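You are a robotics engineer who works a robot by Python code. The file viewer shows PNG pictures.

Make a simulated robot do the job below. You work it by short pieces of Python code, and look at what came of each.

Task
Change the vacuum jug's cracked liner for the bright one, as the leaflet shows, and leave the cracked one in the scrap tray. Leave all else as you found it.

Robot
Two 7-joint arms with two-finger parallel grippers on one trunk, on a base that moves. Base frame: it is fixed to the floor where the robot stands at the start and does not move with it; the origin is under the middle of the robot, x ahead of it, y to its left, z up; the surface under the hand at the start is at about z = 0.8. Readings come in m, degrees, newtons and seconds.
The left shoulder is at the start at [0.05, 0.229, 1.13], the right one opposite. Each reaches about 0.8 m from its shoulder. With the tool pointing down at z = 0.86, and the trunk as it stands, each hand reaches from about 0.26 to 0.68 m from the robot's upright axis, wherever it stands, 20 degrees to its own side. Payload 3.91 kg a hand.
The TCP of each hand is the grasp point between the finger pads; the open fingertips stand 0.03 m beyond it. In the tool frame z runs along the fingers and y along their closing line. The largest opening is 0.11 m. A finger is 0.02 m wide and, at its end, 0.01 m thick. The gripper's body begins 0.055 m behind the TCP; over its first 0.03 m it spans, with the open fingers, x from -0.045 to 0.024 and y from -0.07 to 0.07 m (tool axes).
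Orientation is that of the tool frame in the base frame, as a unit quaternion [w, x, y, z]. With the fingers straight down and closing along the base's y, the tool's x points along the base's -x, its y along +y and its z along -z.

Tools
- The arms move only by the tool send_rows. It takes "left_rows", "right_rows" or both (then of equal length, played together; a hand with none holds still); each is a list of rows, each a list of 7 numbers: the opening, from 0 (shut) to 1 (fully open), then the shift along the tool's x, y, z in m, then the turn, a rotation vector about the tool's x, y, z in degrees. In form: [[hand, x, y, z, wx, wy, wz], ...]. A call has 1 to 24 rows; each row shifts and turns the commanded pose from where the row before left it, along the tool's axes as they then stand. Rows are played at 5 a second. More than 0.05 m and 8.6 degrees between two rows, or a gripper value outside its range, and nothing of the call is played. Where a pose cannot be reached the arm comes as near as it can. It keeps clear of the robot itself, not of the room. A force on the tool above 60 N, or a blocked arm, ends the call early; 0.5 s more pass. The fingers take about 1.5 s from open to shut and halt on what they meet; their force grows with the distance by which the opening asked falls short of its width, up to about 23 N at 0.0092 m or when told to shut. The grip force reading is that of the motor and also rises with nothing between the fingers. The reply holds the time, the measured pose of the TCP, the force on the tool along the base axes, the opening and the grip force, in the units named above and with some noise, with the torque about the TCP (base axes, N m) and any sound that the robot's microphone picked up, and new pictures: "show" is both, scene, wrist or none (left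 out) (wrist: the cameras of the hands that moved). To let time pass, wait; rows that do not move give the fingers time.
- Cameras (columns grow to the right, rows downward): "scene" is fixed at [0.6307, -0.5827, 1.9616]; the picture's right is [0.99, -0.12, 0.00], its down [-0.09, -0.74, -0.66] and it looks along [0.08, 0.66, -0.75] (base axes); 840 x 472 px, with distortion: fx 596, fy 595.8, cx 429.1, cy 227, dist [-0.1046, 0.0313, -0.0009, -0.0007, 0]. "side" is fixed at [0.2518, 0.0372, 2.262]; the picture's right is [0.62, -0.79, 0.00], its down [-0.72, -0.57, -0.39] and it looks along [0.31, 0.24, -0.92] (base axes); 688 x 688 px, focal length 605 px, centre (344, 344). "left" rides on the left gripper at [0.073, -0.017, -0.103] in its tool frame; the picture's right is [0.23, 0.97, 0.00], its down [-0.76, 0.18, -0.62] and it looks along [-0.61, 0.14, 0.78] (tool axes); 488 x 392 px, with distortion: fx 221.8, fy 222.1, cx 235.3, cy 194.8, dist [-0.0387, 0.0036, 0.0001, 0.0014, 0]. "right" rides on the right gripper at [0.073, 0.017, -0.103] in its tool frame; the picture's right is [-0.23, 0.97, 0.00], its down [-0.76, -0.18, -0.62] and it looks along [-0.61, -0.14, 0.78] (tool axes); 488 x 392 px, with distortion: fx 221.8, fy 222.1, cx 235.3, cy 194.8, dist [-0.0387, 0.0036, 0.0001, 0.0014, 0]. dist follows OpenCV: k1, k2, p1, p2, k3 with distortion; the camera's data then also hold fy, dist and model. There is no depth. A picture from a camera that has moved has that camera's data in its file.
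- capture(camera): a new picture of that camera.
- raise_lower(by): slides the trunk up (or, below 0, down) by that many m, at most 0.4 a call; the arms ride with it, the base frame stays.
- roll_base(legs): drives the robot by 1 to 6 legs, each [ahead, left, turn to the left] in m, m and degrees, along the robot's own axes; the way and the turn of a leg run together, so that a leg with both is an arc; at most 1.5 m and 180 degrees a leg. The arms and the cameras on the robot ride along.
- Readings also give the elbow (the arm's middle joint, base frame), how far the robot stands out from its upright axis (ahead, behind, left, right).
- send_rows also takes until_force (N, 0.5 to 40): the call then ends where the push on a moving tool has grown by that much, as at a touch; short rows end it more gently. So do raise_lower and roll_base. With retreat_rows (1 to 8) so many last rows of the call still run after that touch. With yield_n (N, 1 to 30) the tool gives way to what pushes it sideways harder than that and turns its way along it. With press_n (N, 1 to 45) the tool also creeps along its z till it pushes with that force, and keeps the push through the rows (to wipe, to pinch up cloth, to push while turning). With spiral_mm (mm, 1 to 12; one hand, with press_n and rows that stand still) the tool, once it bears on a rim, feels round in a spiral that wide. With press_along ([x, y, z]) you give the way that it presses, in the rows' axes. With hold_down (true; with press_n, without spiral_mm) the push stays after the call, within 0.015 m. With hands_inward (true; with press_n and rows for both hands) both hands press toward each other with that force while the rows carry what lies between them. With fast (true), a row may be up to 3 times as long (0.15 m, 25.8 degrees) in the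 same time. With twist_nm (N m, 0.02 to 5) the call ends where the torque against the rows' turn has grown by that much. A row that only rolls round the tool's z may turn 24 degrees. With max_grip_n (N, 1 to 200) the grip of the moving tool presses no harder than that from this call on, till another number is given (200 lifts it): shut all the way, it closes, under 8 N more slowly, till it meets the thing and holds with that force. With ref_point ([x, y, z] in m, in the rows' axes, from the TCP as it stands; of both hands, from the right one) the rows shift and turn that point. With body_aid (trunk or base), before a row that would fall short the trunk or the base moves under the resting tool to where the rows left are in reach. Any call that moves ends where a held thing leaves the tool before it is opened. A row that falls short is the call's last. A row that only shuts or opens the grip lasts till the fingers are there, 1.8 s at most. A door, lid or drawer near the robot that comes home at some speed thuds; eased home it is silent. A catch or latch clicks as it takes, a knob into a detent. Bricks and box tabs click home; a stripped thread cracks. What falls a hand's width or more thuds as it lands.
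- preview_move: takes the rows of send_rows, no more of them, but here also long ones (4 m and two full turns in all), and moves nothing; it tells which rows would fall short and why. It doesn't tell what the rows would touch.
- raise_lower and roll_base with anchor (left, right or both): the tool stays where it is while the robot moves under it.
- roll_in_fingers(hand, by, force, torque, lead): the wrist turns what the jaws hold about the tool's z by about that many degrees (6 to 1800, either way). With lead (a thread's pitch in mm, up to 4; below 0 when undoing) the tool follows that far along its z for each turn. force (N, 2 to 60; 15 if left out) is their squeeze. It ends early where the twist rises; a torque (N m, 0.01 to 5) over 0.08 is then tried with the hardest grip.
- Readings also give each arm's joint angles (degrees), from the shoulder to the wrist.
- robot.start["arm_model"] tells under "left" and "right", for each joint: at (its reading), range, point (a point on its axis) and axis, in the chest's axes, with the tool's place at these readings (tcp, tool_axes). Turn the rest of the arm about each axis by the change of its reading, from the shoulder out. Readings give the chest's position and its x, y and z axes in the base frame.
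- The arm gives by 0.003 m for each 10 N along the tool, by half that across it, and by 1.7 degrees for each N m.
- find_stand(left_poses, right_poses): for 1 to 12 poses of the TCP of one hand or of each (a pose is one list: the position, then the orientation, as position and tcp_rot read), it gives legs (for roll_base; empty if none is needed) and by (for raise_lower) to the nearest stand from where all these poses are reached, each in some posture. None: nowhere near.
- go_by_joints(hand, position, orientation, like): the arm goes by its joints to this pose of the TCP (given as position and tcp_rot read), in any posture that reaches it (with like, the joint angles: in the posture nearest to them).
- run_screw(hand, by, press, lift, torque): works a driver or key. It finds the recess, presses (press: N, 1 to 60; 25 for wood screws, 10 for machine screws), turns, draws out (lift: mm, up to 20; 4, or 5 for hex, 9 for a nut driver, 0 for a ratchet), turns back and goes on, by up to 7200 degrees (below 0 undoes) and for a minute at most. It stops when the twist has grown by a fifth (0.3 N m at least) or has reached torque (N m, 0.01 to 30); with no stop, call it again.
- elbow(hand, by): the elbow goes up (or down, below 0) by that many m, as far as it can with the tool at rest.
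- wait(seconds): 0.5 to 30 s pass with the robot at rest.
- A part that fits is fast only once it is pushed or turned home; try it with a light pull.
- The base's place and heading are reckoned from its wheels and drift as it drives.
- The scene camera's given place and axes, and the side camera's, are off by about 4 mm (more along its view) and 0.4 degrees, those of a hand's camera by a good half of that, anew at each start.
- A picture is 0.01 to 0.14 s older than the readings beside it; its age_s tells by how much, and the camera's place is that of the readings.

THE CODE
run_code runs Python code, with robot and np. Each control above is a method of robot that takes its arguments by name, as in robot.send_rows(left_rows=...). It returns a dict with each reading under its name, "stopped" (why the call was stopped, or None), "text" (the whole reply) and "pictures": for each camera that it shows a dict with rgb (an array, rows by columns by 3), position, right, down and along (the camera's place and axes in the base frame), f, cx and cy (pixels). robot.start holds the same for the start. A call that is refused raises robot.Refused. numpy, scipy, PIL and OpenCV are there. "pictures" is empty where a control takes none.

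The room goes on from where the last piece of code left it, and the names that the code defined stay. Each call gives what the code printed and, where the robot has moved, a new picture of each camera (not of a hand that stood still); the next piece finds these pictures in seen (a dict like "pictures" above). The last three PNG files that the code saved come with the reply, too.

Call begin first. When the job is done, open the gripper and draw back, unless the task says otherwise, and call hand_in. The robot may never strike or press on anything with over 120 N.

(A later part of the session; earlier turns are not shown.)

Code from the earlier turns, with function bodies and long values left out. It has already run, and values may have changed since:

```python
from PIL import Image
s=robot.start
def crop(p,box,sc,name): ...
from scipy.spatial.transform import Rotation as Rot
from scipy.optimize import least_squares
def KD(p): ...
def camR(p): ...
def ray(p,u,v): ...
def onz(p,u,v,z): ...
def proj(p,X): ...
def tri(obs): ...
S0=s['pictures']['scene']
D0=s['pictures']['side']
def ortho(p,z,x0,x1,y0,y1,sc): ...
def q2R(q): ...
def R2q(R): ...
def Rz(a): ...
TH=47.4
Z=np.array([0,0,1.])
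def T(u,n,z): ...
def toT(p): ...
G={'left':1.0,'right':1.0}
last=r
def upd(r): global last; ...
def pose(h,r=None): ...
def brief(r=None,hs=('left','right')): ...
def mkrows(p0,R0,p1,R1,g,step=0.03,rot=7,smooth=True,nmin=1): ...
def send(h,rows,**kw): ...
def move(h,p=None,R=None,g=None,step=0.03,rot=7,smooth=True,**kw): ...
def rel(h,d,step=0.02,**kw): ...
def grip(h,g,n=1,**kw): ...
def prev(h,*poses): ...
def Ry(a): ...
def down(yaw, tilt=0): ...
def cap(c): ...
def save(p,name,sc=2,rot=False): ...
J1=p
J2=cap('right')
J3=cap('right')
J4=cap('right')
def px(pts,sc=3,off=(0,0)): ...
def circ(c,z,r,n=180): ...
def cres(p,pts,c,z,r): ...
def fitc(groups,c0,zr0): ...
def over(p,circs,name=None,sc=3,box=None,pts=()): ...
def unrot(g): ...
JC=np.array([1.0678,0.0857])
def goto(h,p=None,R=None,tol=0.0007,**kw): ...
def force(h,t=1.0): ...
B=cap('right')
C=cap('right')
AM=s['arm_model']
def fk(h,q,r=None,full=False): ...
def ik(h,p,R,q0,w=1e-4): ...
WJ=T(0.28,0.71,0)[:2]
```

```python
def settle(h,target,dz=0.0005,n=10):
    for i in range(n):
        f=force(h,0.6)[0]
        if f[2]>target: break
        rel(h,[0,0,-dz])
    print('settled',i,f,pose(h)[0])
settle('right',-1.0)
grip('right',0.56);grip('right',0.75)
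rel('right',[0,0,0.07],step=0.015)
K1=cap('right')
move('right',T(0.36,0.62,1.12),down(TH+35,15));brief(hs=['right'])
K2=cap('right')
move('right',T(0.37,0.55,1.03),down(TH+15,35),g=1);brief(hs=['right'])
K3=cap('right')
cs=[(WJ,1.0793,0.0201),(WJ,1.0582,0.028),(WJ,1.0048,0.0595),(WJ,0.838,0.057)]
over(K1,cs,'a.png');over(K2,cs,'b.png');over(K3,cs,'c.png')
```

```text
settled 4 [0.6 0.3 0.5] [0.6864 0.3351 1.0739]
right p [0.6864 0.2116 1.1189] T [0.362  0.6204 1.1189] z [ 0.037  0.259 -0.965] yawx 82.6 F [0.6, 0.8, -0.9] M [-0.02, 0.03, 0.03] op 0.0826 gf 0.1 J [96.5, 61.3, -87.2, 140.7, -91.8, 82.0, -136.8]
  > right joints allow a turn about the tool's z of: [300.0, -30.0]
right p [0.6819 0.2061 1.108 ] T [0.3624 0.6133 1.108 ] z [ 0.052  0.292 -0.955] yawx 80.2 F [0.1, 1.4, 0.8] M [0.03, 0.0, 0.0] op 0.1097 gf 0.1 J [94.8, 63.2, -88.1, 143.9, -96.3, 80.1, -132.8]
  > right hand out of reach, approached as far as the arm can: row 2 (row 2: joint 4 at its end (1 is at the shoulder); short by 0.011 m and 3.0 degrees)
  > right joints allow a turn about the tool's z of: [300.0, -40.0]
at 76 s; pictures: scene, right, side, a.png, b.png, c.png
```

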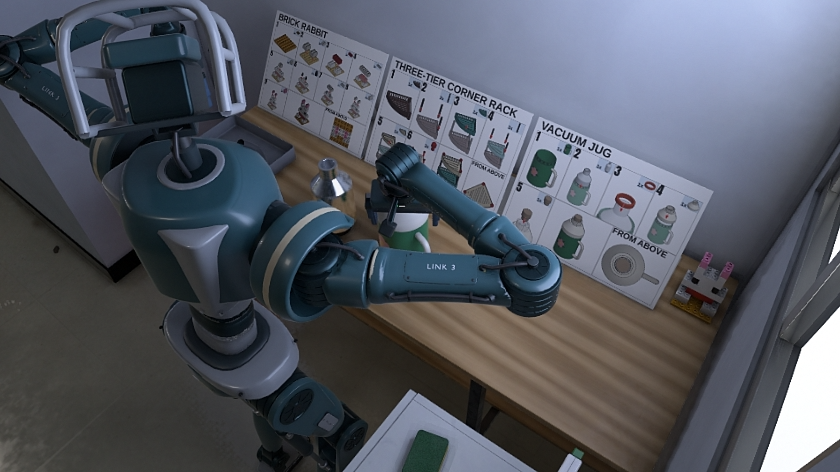

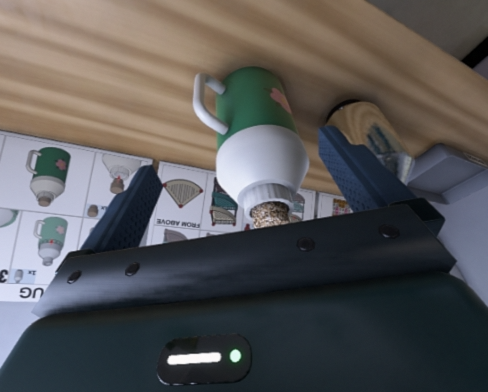

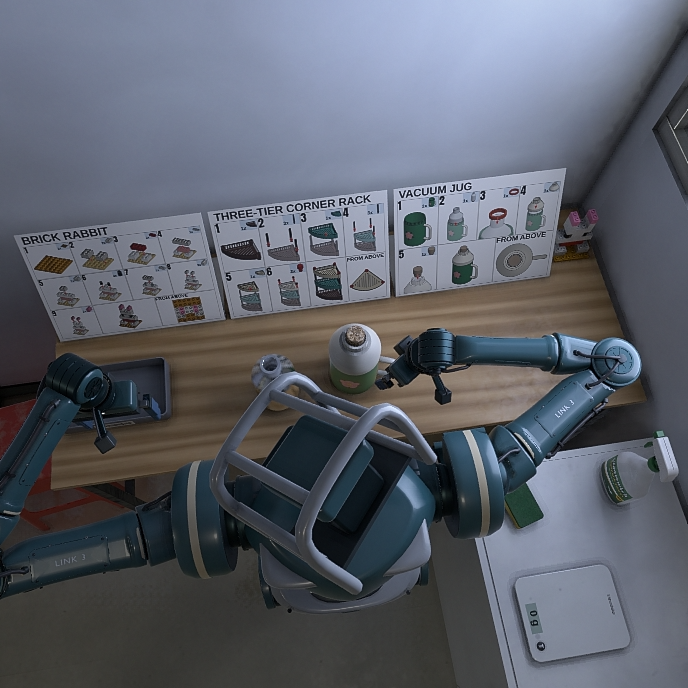

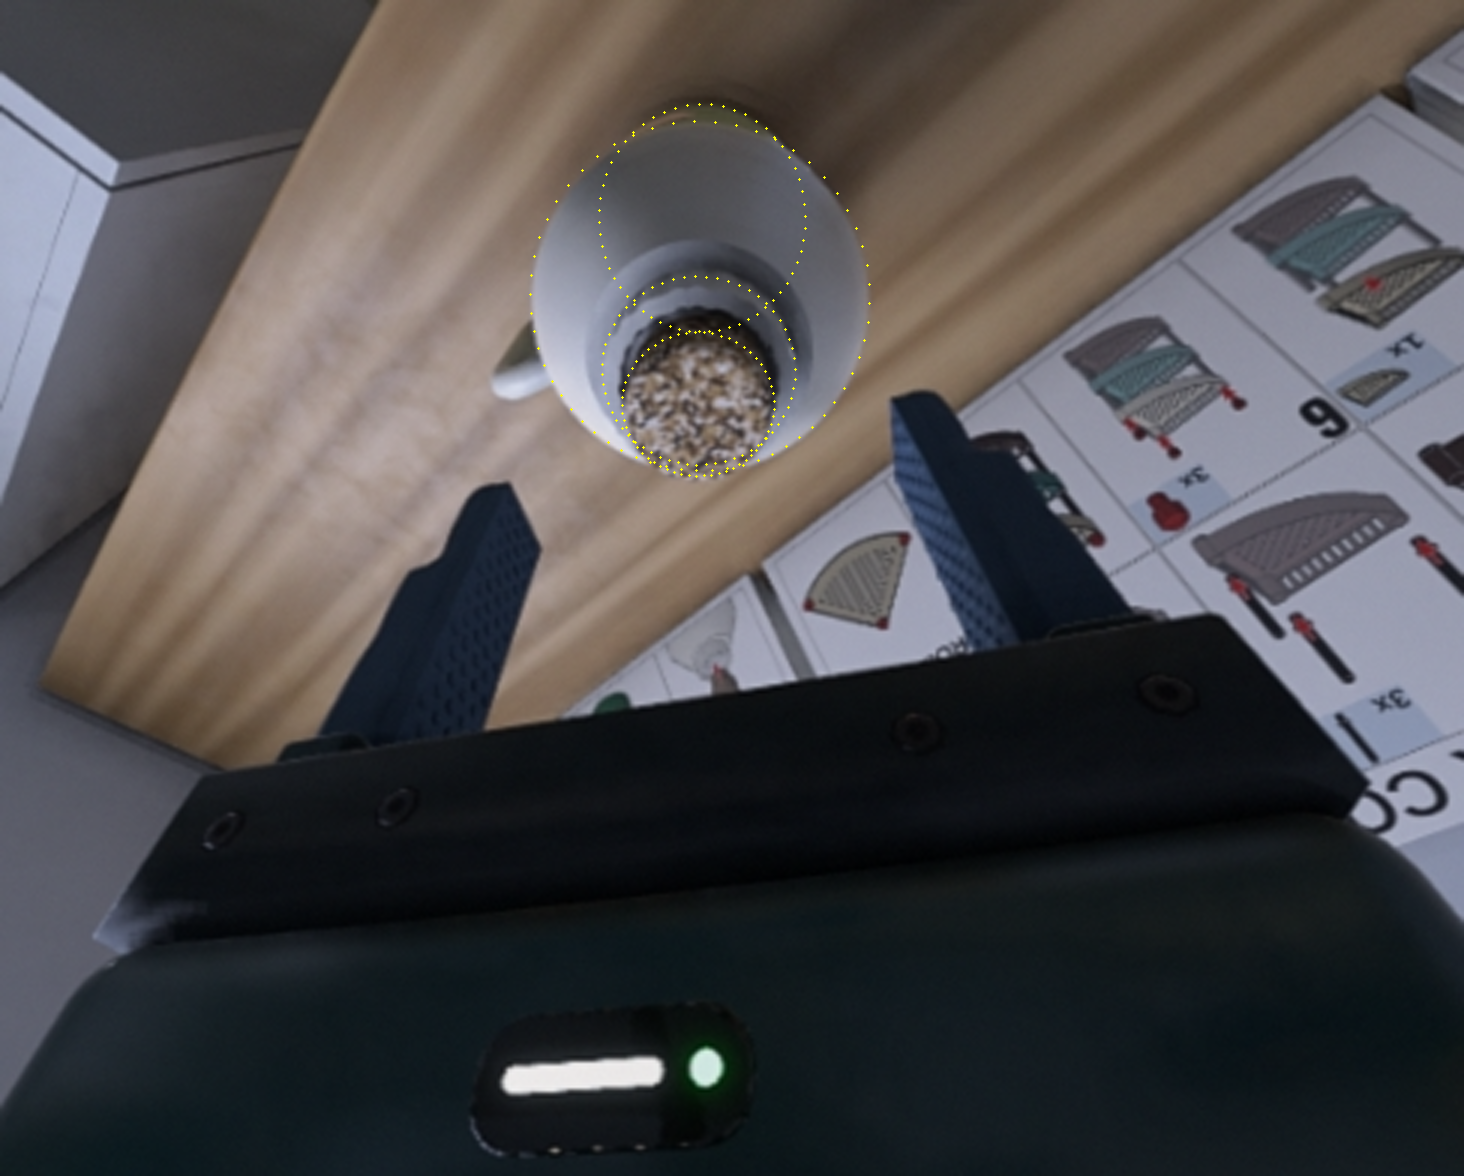

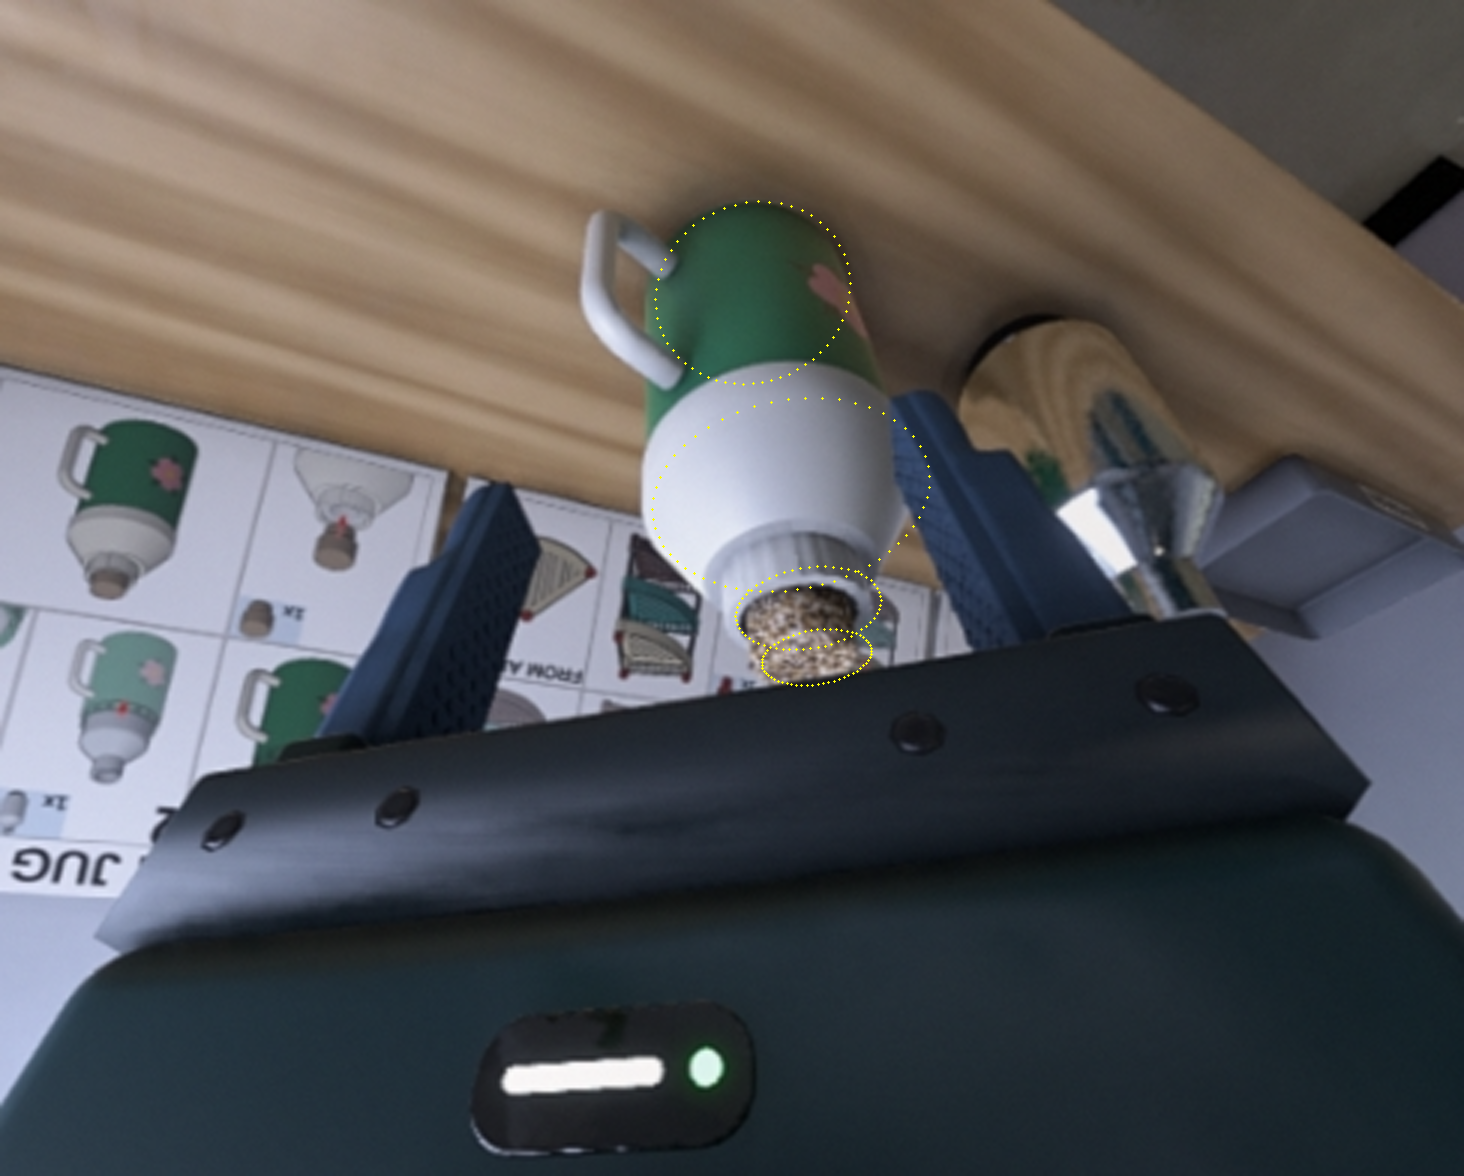

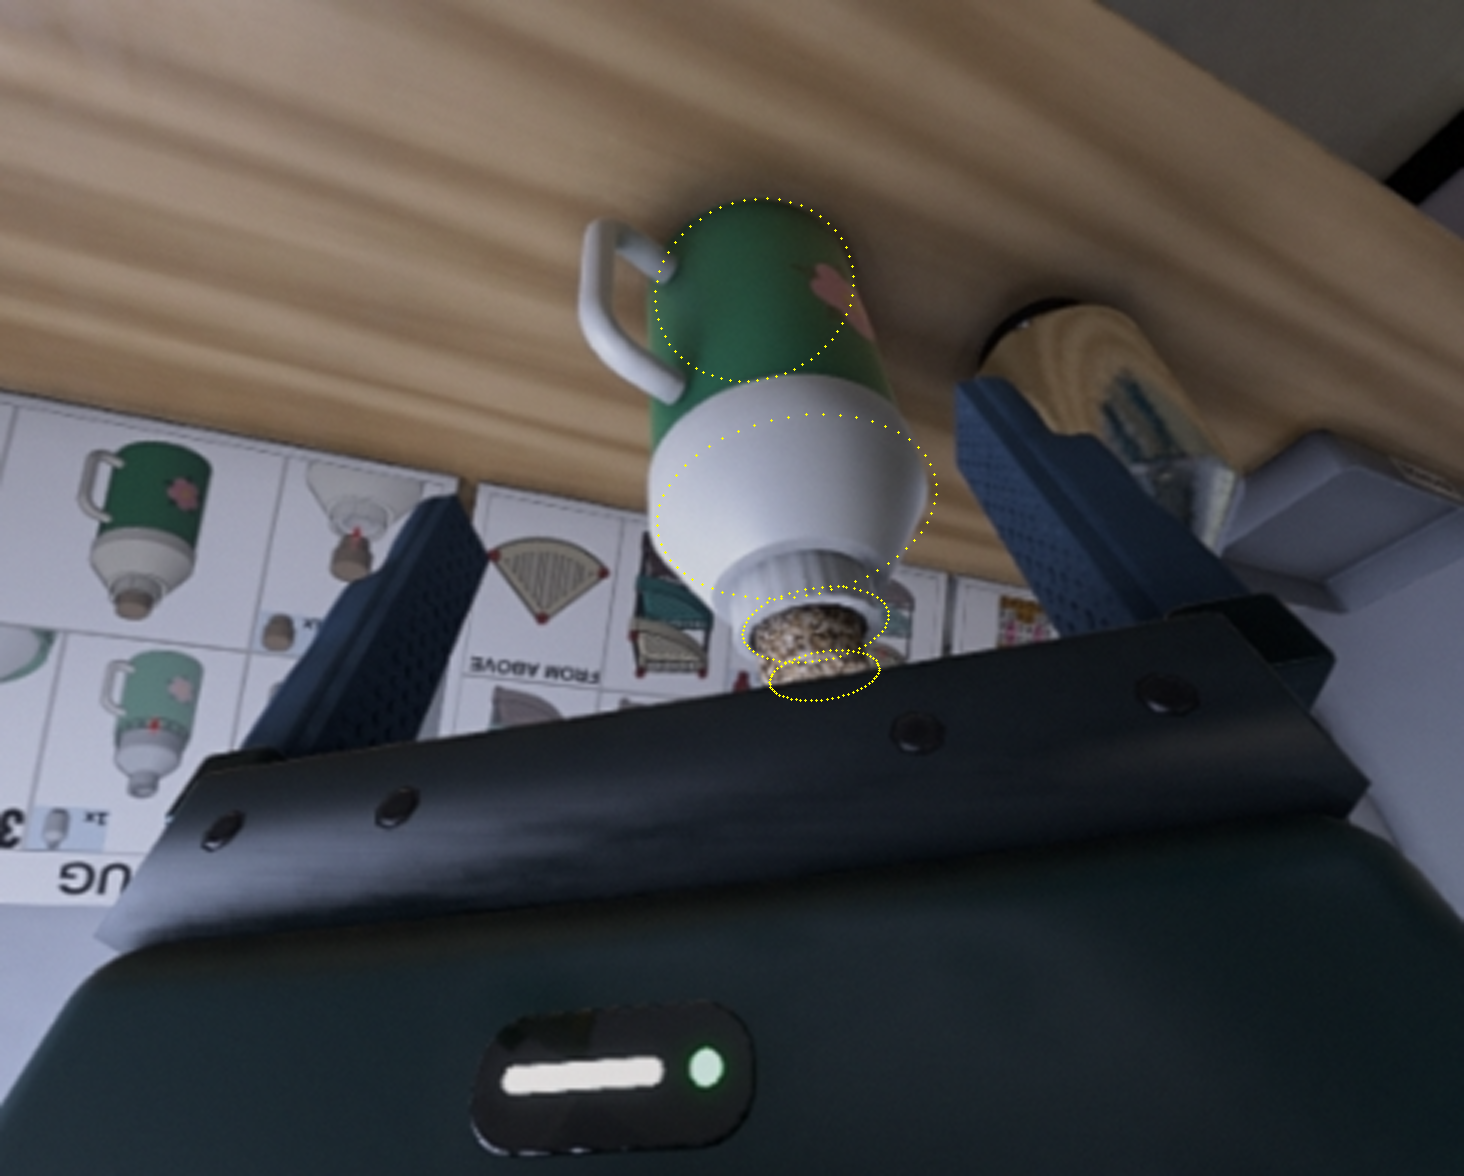

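```python
def P3(p,x,y,rot=False):
    u,v=px([(x,y)])[0]
    return (p,487-u,391-v) if rot else (p,u,v)
X,e=tri([P3(J1,925,712,True),P3(J2,428,145),P3(J3,435,142),P3(J4,465,50)]);print(X,e,np.linalg.norm(X[:2]-JC),np.degrees(np.arctan2(*(X[:2]-JC)[::-1])))
def onplane(p,u,v,c,ang):
    o,d=ray(p,u,v);n=np.array([-np.sin(np.radians(ang)),np.cos(np.radians(ang)),0])
    X=o+d*((np.r_[c[:2],0]-o)@n)/(d@n);return np.array([np.linalg.norm(X[:2]-c[:2]),X[2]])
ang0=np.degrees(np.arctan2(*(X[:2]-JC)[::-1]))
for pt in [(855,671),(905,688),(925,712),(908,797),(853,783)]: print(onplane(*P3(J1,*pt,True),JC,ang0))
for pt in [(528,213),(465,185),(428,145),(448,55),(535,97)]: print(onplane(*P3(J2,*pt),JC,ang0))
X,e=tri([P3(K1,507,385),P3(K2,598,292),P3(K3,596,308)]);print(X,e,np.linalg.norm(X[:2]-WJ),np.degrees(np.arctan2(*(X[:2]-WJ)[::-1])))
HA=ang0+69.9
def hd(a): return np.array([np.cos(np.radians(a)),np.sin(np.radians(a)),0])
for flip in (0,180):
  for tilt in (90,75):
    R=down(HA+180,tilt)@Rz(flip);p=np.r_[WJ,0.955]+hd(HA)*0.097
    for q0 in ([60,40,-70,100,-90,80,-60],[40,30,-40,100,-90,80,60],[40,30,-40,100,90,-80,60]):
        q,e=ik('right',p,R,np.array(q0,float));print(flip,tilt,q.round(),round(e,4),toT(fk('right',q,full=True)[2][3]))
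```

```text
[0.9986 0.012  0.949 ] [0.001, 0.0016, 0.0005, 0.0009] 0.1010647978102841 -133.18995186403805
[0.0624 0.9605]
[0.0896 0.9616]
[0.1011 0.9505]
[0.0983 0.8788]
[0.0643 0.8688]
[0.0609 0.9584]
[0.0859 0.9596]
[0.1011 0.946 ]
[0.1004 0.8759]
[0.061  0.8702]
[0.7358 0.2428 0.943 ] [0.0012, 0.0001, 0.0012] 0.10285568980083667 -61.45330769401774
0 90 [  36.   65.  -84.   98. -164.  -46. -148.] 0.0 [0.6866 0.4225 1.1464]
0 90 [ -8.  40. -13.  98. -47.  56.  78.] 0.0 [0.6048 0.3209 1.0222]
0 90 [ 30.  65. -75.  98.  11.  45.  36.] 0.0 [0.6852 0.4119 1.1367]
0 75 [  61.   69. -108.  106. -164.  -31. -144.] 0.0 [0.6975 0.4406 1.1974]
0 75 [ -5.  50. -18. 106. -59.  46.  94.] 0.0 [0.6442 0.3333 1.059 ]
0 75 [ -9.  39.  -7. 106. 109. -56. -80.] 0.0 [0.6043 0.3172 1.0221]
180 90 [  -4.   48.  -23.   98.  -34.   51. -110.] 0.0 [0.6356 0.3368 1.0496]
180 90 [  36.   65.  -84.   98. -164.  -46.   32.] 0.0 [0.6866 0.4225 1.1464]
180 90 [ -9.  31.  -4.  98. 123. -63.  84.] 0.0 [0.5705 0.3122 0.9991]
180 75 [ -2.  55. -25. 106. -51.  41. -91.] 0.0 [0.6606 0.3448 1.0792]
180 75 [ -9.  41.  -9. 106. -69.  55. -81.] 0.0 [0.6106 0.319  1.0271]
180 75 [ -6.  49. -18. 106. 120. -47.  94.] 0.0 [0.6421 0.3323 1.0568]
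at 76 s; pictures: none, as the robot has not moved
```

```python
HA=-62.4
move('right',T(0.52,0.66,1.14),down(20));brief(hs=['right'])
RH=down(HA,-90);PH=np.r_[WJ,0.957]+hd(HA)*0.099
prev('right',(T(0.52,0.66,1.14),down(HA)),(T(0.48,0.64,1.06),down(HA,-45)),(PH+hd(HA)*0.07+Z*0.02,RH),(PH,RH))
for q0 in ([10,55,-45,100,-10,50,-125],):
    print(ik('right',PH+hd(HA)*0.07,RH,np.array(q0,float)),ik('right',PH,RH,np.array(q0,float)))
```

```text
right p [0.8274 0.1336 1.1433] T [0.5186 0.6584 1.1433] z [ 0.007 -0.003 -1.   ] yawx 20.1 F [0.7, -0.1, -0.6] M [-0.01, 0.0, 0.03] op 0.1097 gf 0.1 J [99.6, 74.7, -87.2, 119.5, -82.1, 99.4, -109.0]
  > right joints allow a turn about the tool's z of: [280.0, -60.0]
every row is in reach
(array([   2.4401,   66.4914,  -41.4206,   93.8792,   -6.0172,   56.6549, -130.8001]), np.float64(6.102210812560542e-07)) (array([   8.8785,   58.8937,  -45.3977,   97.1205,  -12.3025,   46.5157, -126.0316]), np.float64(1.3577556074703613e-07))
at 78 s; pictures: scene, right, side
```

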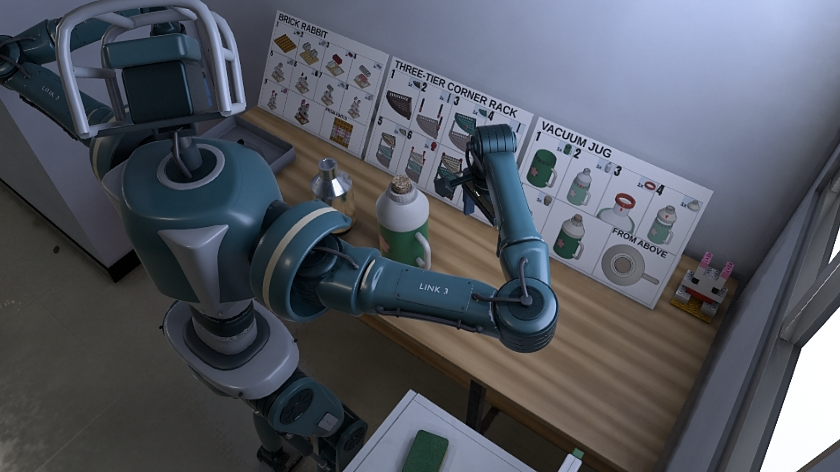

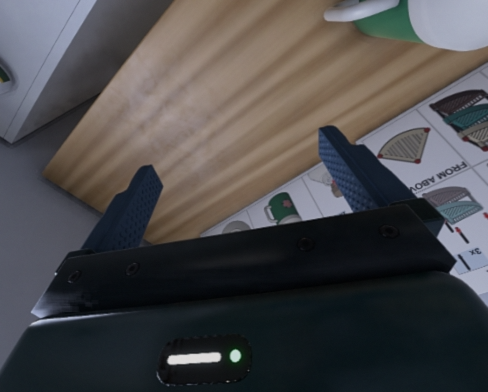

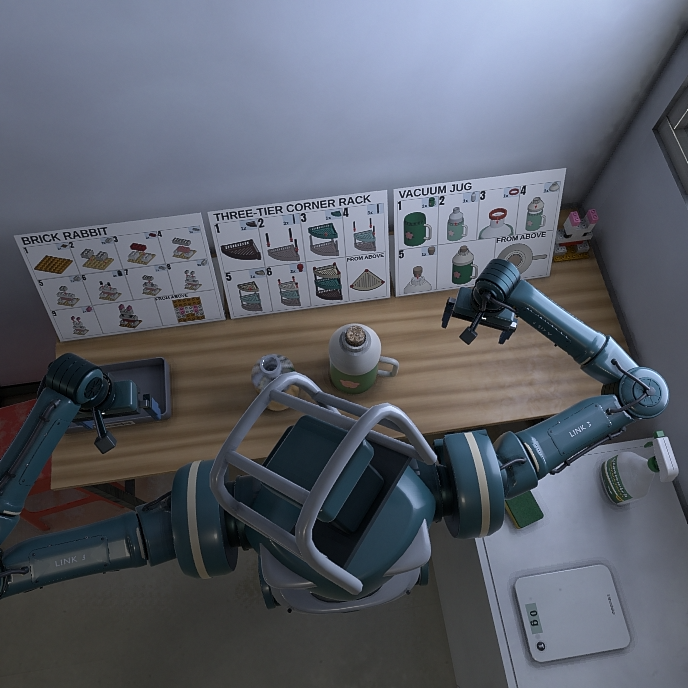

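```python
print('spray head',toT(tri([(S0,578,455),(D0,659,436)])[0]))
move('right',T(0.52,0.66,1.14),down(HA),g=0.5);print(toT(last['right_elbow']))
move('right',T(0.48,0.64,1.06),down(HA,-45));print(toT(last['right_elbow']))
move('right',PH+hd(HA)*0.075+Z*0.05,down(HA,-70));print(toT(last['right_elbow']));brief(hs=['right'])
if last['right_elbow'][2]>1.12:
    goto('right',PH+hd(HA)*0.07,RH);print(toT(last['right_elbow']));brief(hs=['right'])
K4=cap('right')
hp=[np.r_[WJ,z]+hd(HA)*r_ for r_,z in [(0.06,0.96),(0.088,0.96),(0.101,0.947),(0.101,0.88),(0.06,0.869)]]
over(K4,cs,'a.png',pts=hp)
```

```text
spray head [0.8501 0.4084 1.0436]
[0.7092 0.4307 1.2839]
[0.7198 0.3242 1.2577]
[0.7203 0.3712 1.2397]
right p [0.7672 0.1832 1.0067] T [0.4407 0.6542 1.0067] z [-0.439  0.831 -0.341] yawx -62.4 F [-0.1, 0.0, 0.1] M [-0.03, -0.01, 0.03] op 0.0546 gf 0.0 J [73.9, 85.3, -111.1, 112.3, -6.5, 37.5, -119.3]
  > right joints allow a turn about the tool's z of: [300.0, -50.0]
[0.7019 0.4281 1.1942]
right p [0.7664 0.1829 0.9558] T [0.4403 0.6534 0.9558] z [-0.47   0.883  0.003] yawx 175.6 F [0.0, -0.2, -0.2] M [0.0, -0.05, -0.01] op 0.0546 gf 0.1 J [59.3, 71.6, -114.2, 94.2, 25.2, 60.3, -153.8]
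  > right joints allow a turn about the tool's z of: [330.0, -20.0]
at 88 s; pictures: scene, right, side, a.png
```

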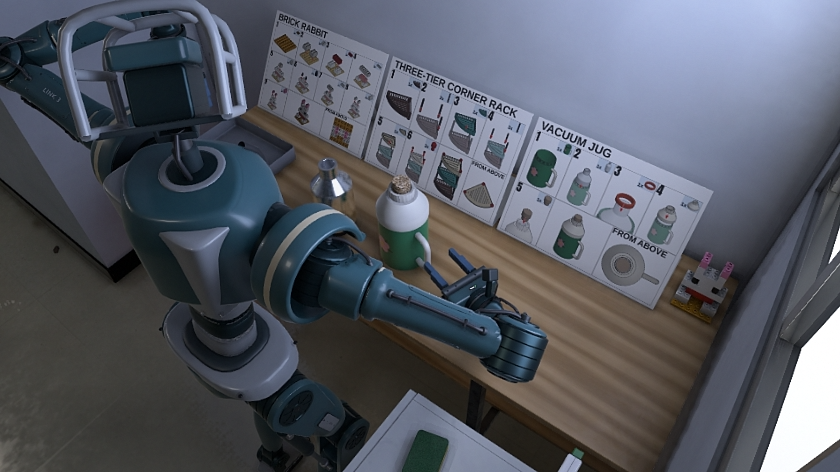

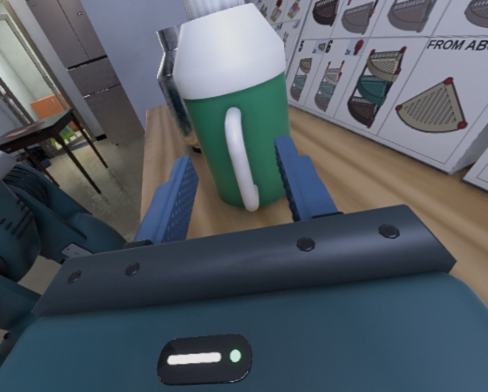

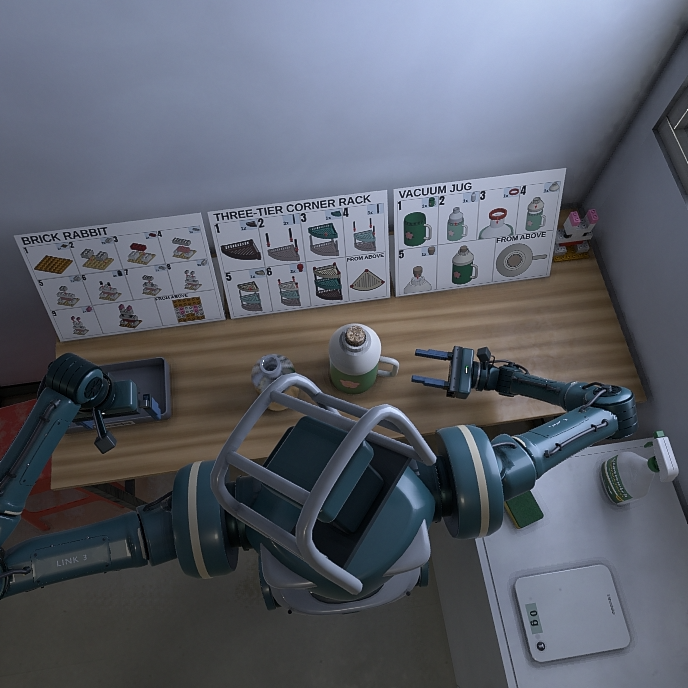

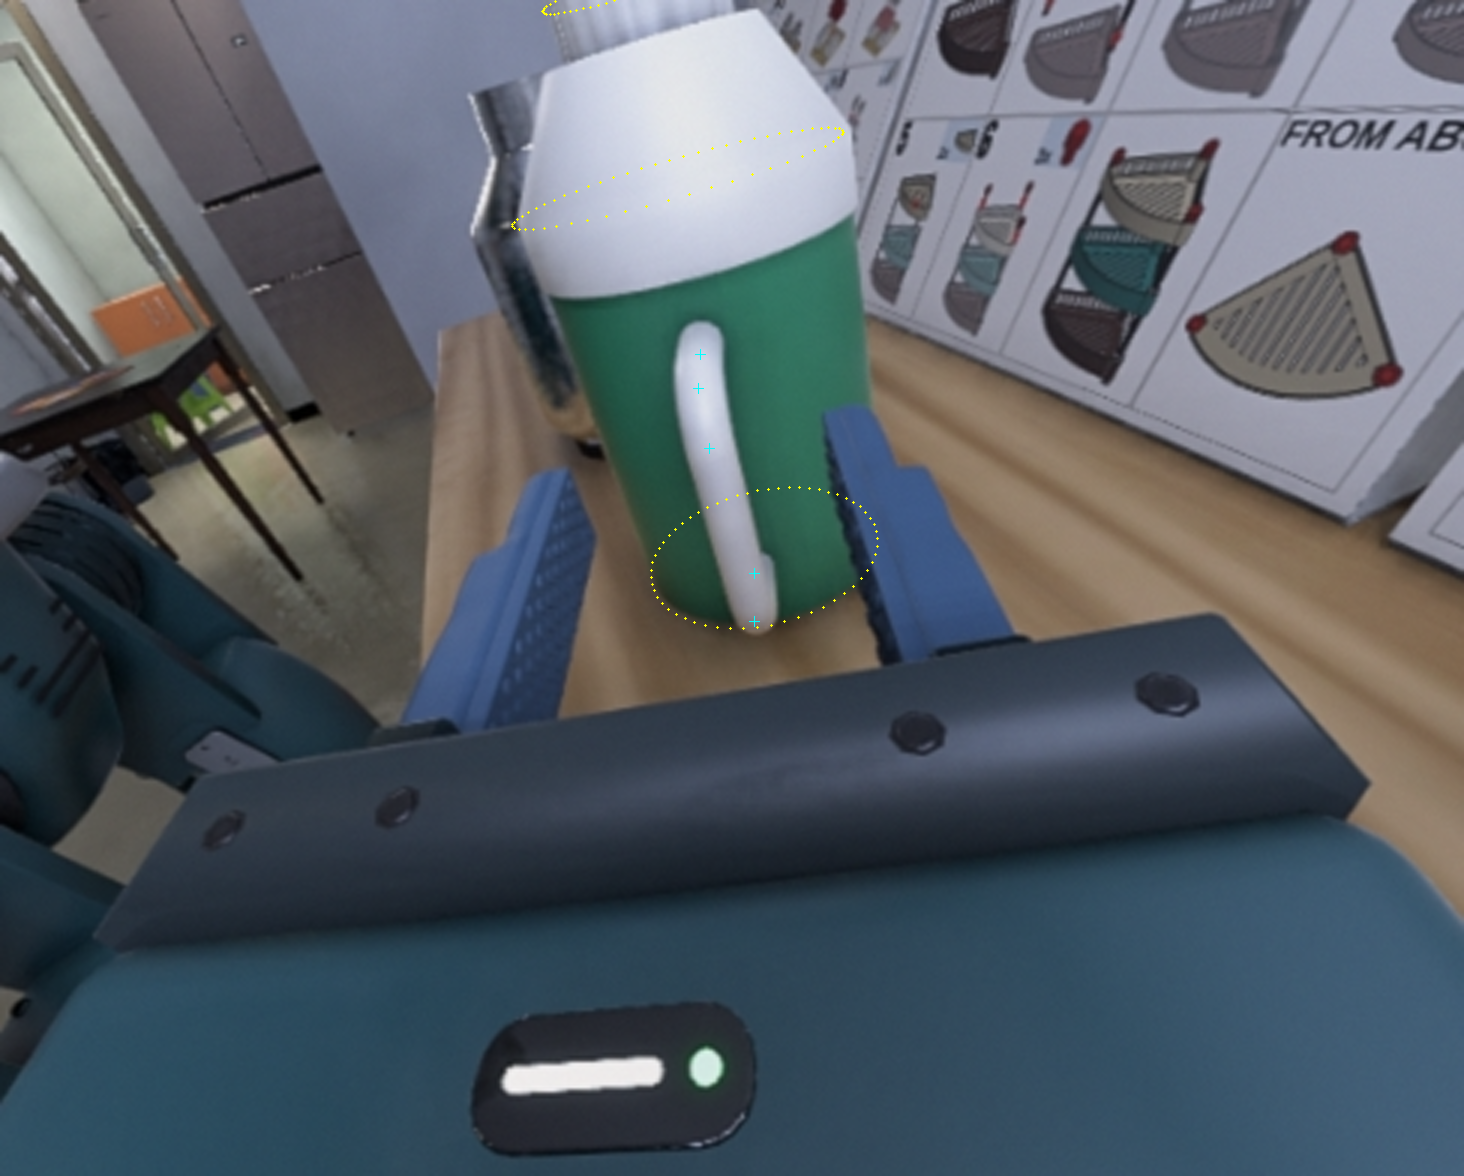

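```python
PH=np.r_[WJ,0.959]+hd(HA)*0.094
goto('right',PH,RH,step=0.012);brief(hs=['right']);print(force('right'))
A=cap('right')
grip('right',0.2);grip('right',0.13);grip('right',0,2);brief(hs=['right']);print(force('right'))
B=cap('right')
Image.fromarray(np.hstack([over(A,cs,sc=2,pts=hp),over(B,cs,sc=2,pts=hp)])).save('a.png')
```

```text
right p [0.7284 0.2513 0.9592] T [0.3661 0.678  0.9592] z [-0.461  0.887 -0.001] yawx -31.3 F [-1.0, -0.6, 0.3] M [-0.02, 0.02, -0.01] op 0.0546 gf 0.0 J [58.4, 64.1, -110.7, 98.6, 30.8, 48.7, -158.4]
  > right joints allow a turn about the tool's z of: [340.0, -80.0]
(array([ 0. ,  0.4, -0.2]), array([ 0.01,  0.05, -0.01]))
right p [0.7288 0.2516 0.9592] T [0.3662 0.6785 0.9592] z [-0.458  0.889 -0.001] yawx -31.4 F [1.4, 0.5, -0.5] M [-0.01, -0.05, -0.09] op 0.0135 gf 23.2 J [58.4, 64.1, -110.6, 98.5, 30.9, 48.6, -158.4]
  > right joints allow a turn about the tool's z of: [340.0, -80.0]
(array([0.9, 1.5, 0. ]), array([ 0.03,  0.04, -0.05]))
at 96 s; pictures: scene, right, side, a.png
```

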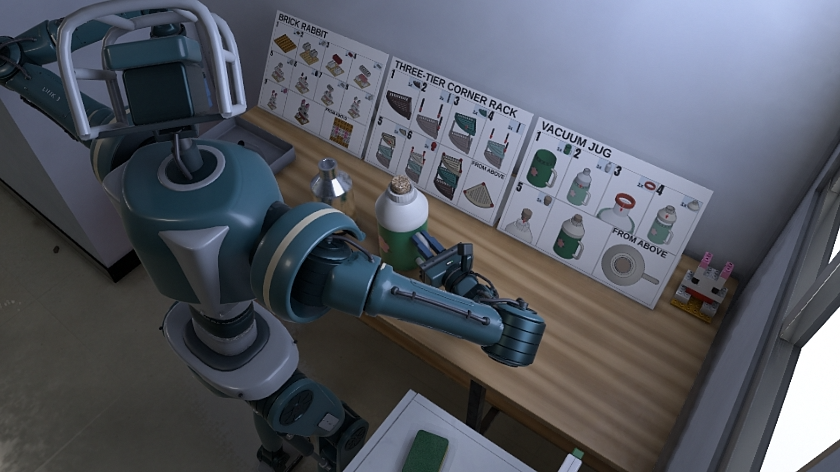

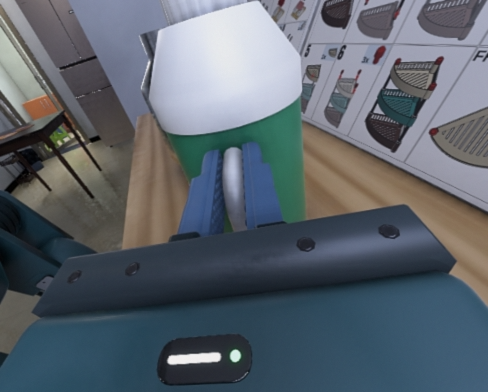

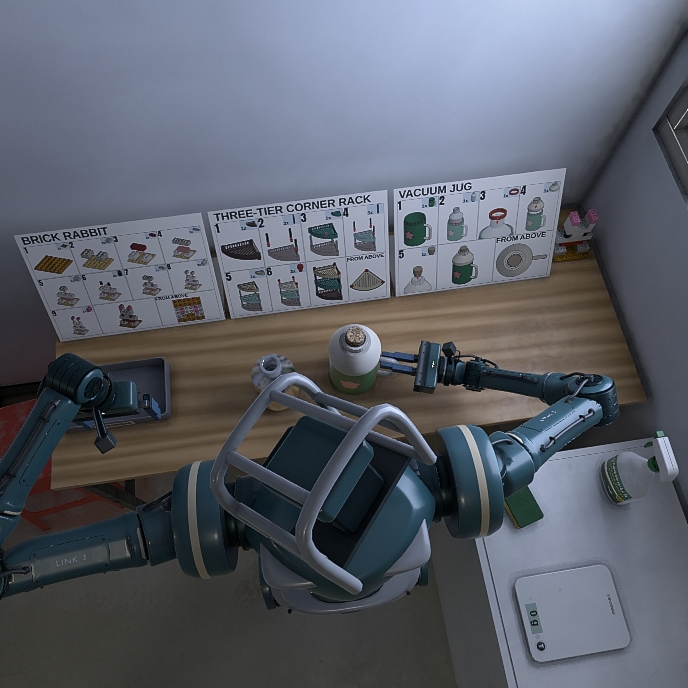

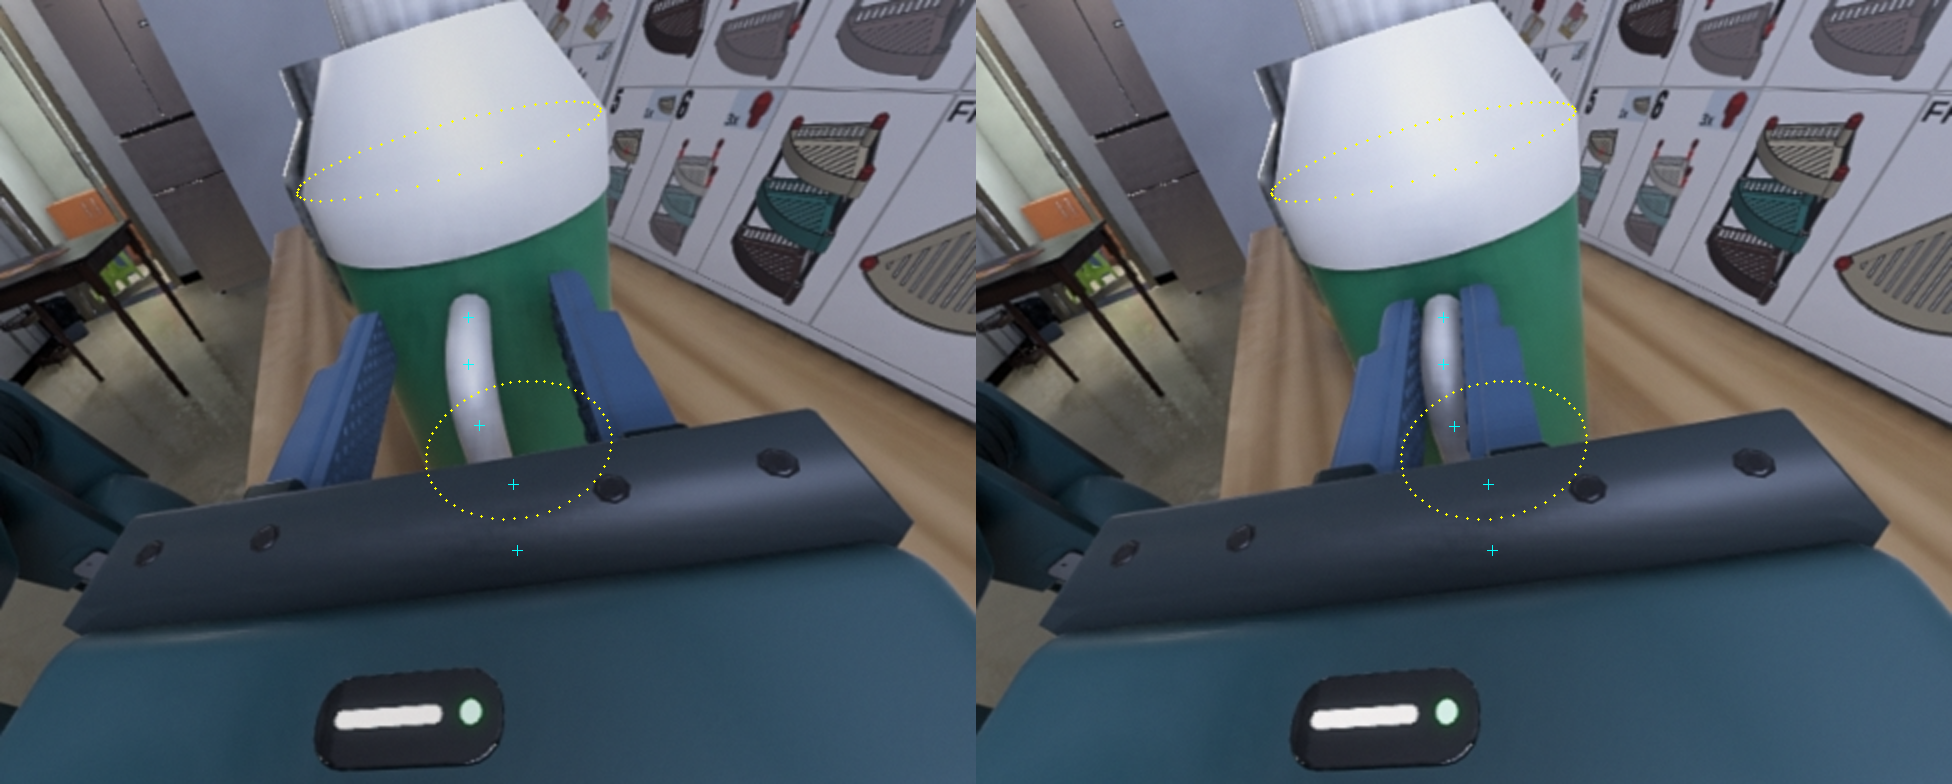

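```python
brief(hs=['left'])
prev('left',(T(-0.17,0.72,1.20),down(TH)),(T(-0.05,0.78,1.20),down(TH)),(T(0.1,0.75,1.2),down(TH)),(np.r_[WJ,1.2],down(TH)),(np.r_[WJ,1.07],down(TH)),(np.r_[WJ,1.27],down(TH)))
for uu,nn in [(-0.17,0.72),(-0.05,0.75),(0.1,0.7),(0.28,0.71)]:
    q,e=ik('left',T(uu,nn,1.2),down(TH),np.array([95,40,-85,100,88,-95,90.]));print(q.round(),e,toT(fk('left',q,full=True)[2][3]))
```

```text
left p [0.2509 0.5309 1.2299] T [-0.1747  0.5606  1.2299] z [ 0.  0. -1.] yawx 45.6 F [0.2, 0.7, 0.6] M [0.01, 0.02, 0.0] op 0.1101 gf 0.0 J [35.2, 112.2, -8.7, 130.9, 122.5, -98.2, 34.6]
left hand would fall short: row 3, 4, 5, 6 (row 3: joint 1, 2 at its end (1 is at the shoulder); short by 0.033 m and 0.0 degrees; another posture of the arm reaches the last pose; with body_aid the robot looks for a place from which the rows are in reach)
[ 100.   70.  -79.  104.   99. -109.   38.] 2.068385953538987e-06 [-0.327   0.4848  1.2878]
[  99.   51.  -79.  102.  100. -107.   54.] 1.4022440947883198e-06 [-0.2703  0.5662  1.3   ]
[ 100.   31.  -78.  107.  104. -103.   80.] 6.034262270379877e-07 [-0.1823  0.6285  1.3154]
[ 101.   -2.  -80.   78.   99. -102.   83.] 2.287793362268682e-06 [-0.0087  0.6561  1.3256]
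at 96 s; pictures: scene, side
```

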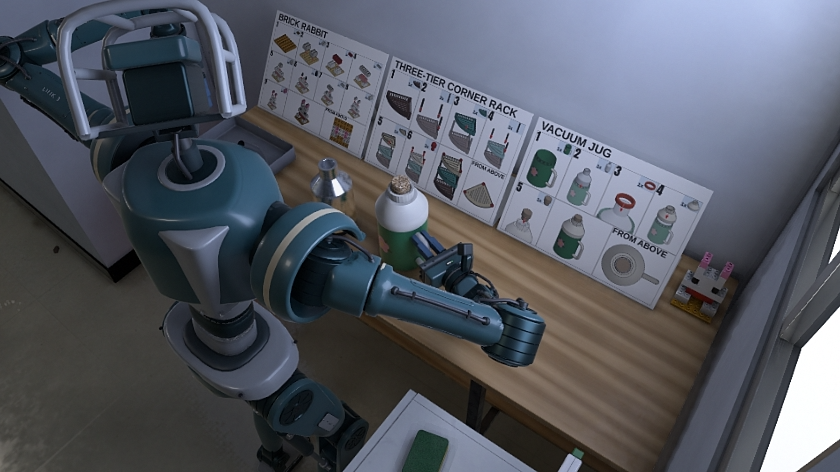

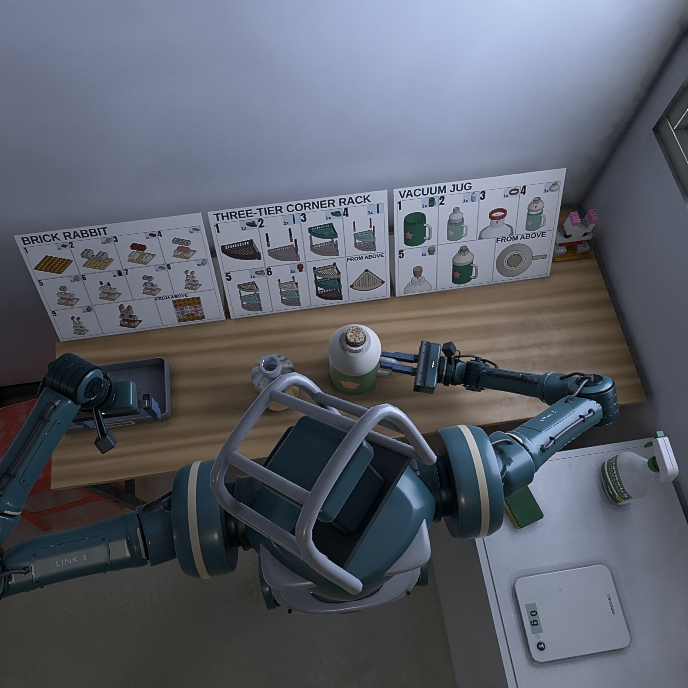

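```python
q,e=ik('left',T(-0.15,0.68,1.23),down(TH),np.array([105,70,-85,110,95,-105,45.]));print(q)
r=upd(robot.go_by_joints(hand='left',position=list(T(-0.15,0.68,1.23)),orientation=R2q(down(TH)),like=list(map(float,q))));brief()
prev('left',(T(0.0,0.70,1.2),down(TH)),(np.r_[WJ,1.2],down(TH)),(np.r_[WJ,1.07],down(TH)),(np.r_[WJ,1.27],down(TH)))
TR1=cap('left')
```

```text
[ 109.0256   71.8073  -81.7101  111.4888  106.0847 -112.0042   44.9157]
left p [0.3507 0.6024 1.2287] T [-0.1496  0.6808  1.2287] z [ 0.002  0.001 -1.   ] yawx 47.6 F [0.1, 0.8, -0.2] M [0.0, -0.02, -0.02] op 0.1101 gf 0.1 J [110.9, 71.8, -83.8, 111.3, 106.4, -111.5, 44.8]
right p [0.7286 0.2514 0.9592] T [0.3662 0.6782 0.9592] z [-0.459  0.889 -0.002] yawx -31.4 F [-0.5, 0.0, 0.4] M [0.08, 0.05, -0.08] op 0.0135 gf 23.4 J [58.6, 64.2, -110.8, 98.7, 30.9, 48.6, -158.4]
every row is in reach
at 99 s; pictures: scene, right, left, side
```

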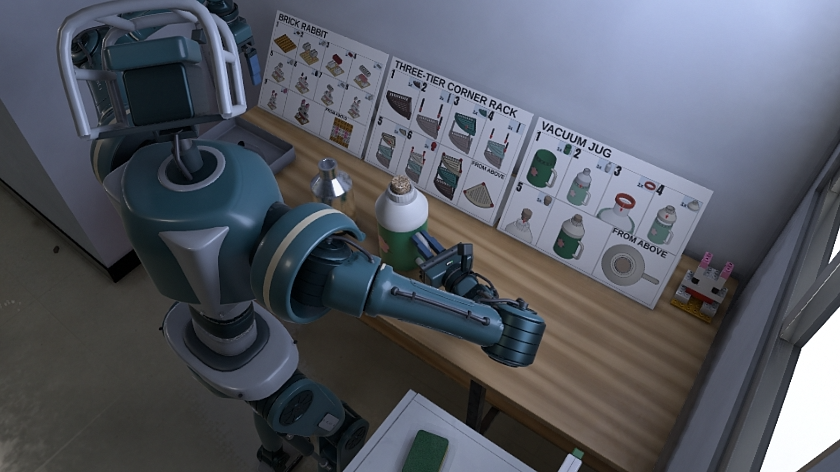

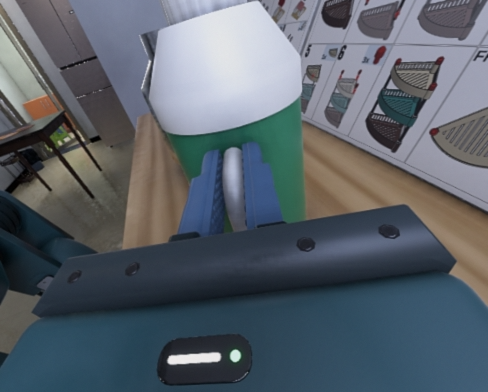

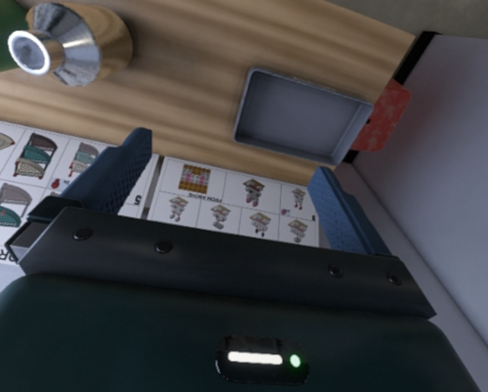

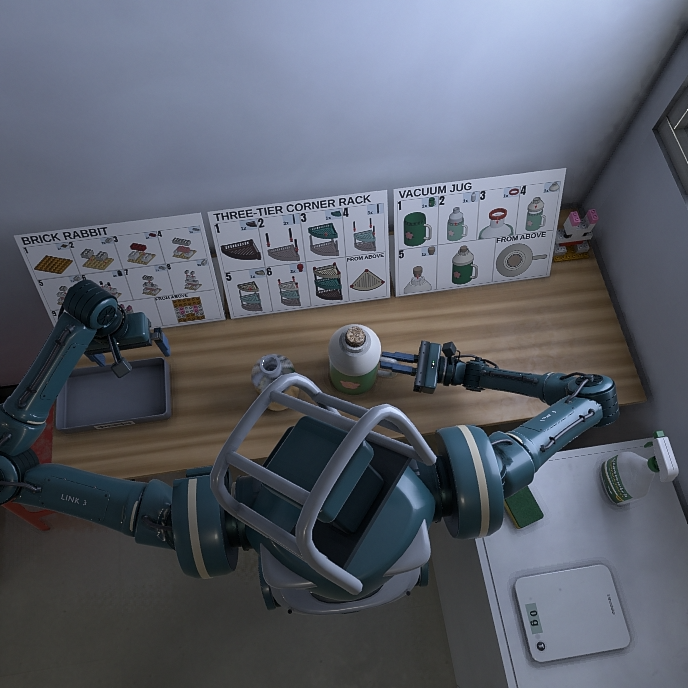

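```python
move('left',T(0.08,0.68,1.16),down(TH));LN1=cap('left')
goto('left',np.r_[WJ,1.135],down(TH));brief(hs=['left'])
V=[cap('left')]
for a in (90,180):
    goto('left',np.r_[WJ,1.135],down(TH+a));brief(hs=['left']);V.append(cap('left'))
cs=[(WJ,1.0793,0.0201),(WJ,1.0582,0.028),(WJ,1.0048,0.0595)]
Image.fromarray(np.hstack([over(v,cs,sc=4,box=(160,10,320,190)) for v in V])).save('a.png')
save(LN1,'b.png',3)
```

```text
left p [0.6859 0.3326 1.1341] T [0.2798 0.7091 1.1341] z [ 0.005 -0.002 -1.   ] yawx 47.0 F [0.6, -0.6, -0.9] M [0.0, 0.02, 0.02] op 0.1101 gf 0.0 J [98.8, 0.0, -90.9, 82.5, 98.7, -90.1, 83.8]
  > left joints allow a turn about the tool's z of: [250.0, -90.0]
left p [0.6862 0.3332 1.1353] T [0.2796 0.7097 1.1353] z [-0.002  0.001 -1.   ] yawx 137.3 F [-0.7, 0.4, -0.7] M [-0.02, 0.01, -0.02] op 0.1101 gf 0.1 J [106.4, -0.7, -98.9, 82.3, 107.6, -83.7, 172.2]
  > left joints allow a turn about the tool's z of: [340.0, 0.0]
left p [0.6859 0.3353 1.1355] T [0.2779 0.7111 1.1355] z [ 0.002  0.002 -1.   ] yawx 166.9 F [0.1, 0.0, 0.4] M [-0.01, 0.01, 0.0] op 0.1101 gf 0.0 J [139.1, -18.9, -139.4, 82.5, 163.0, -55.9, 173.1]
  > left hand out of reach, approached as far as the arm can: row 6 (row 6: joint 5, 7 at its end (1 is at the shoulder); short by 0.001 m and 5.0 degrees)
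  > left joints allow a turn about the tool's z of: [360.0, 0.0]
at 111 s; pictures: scene, right, left, side, a.png, b.png
```

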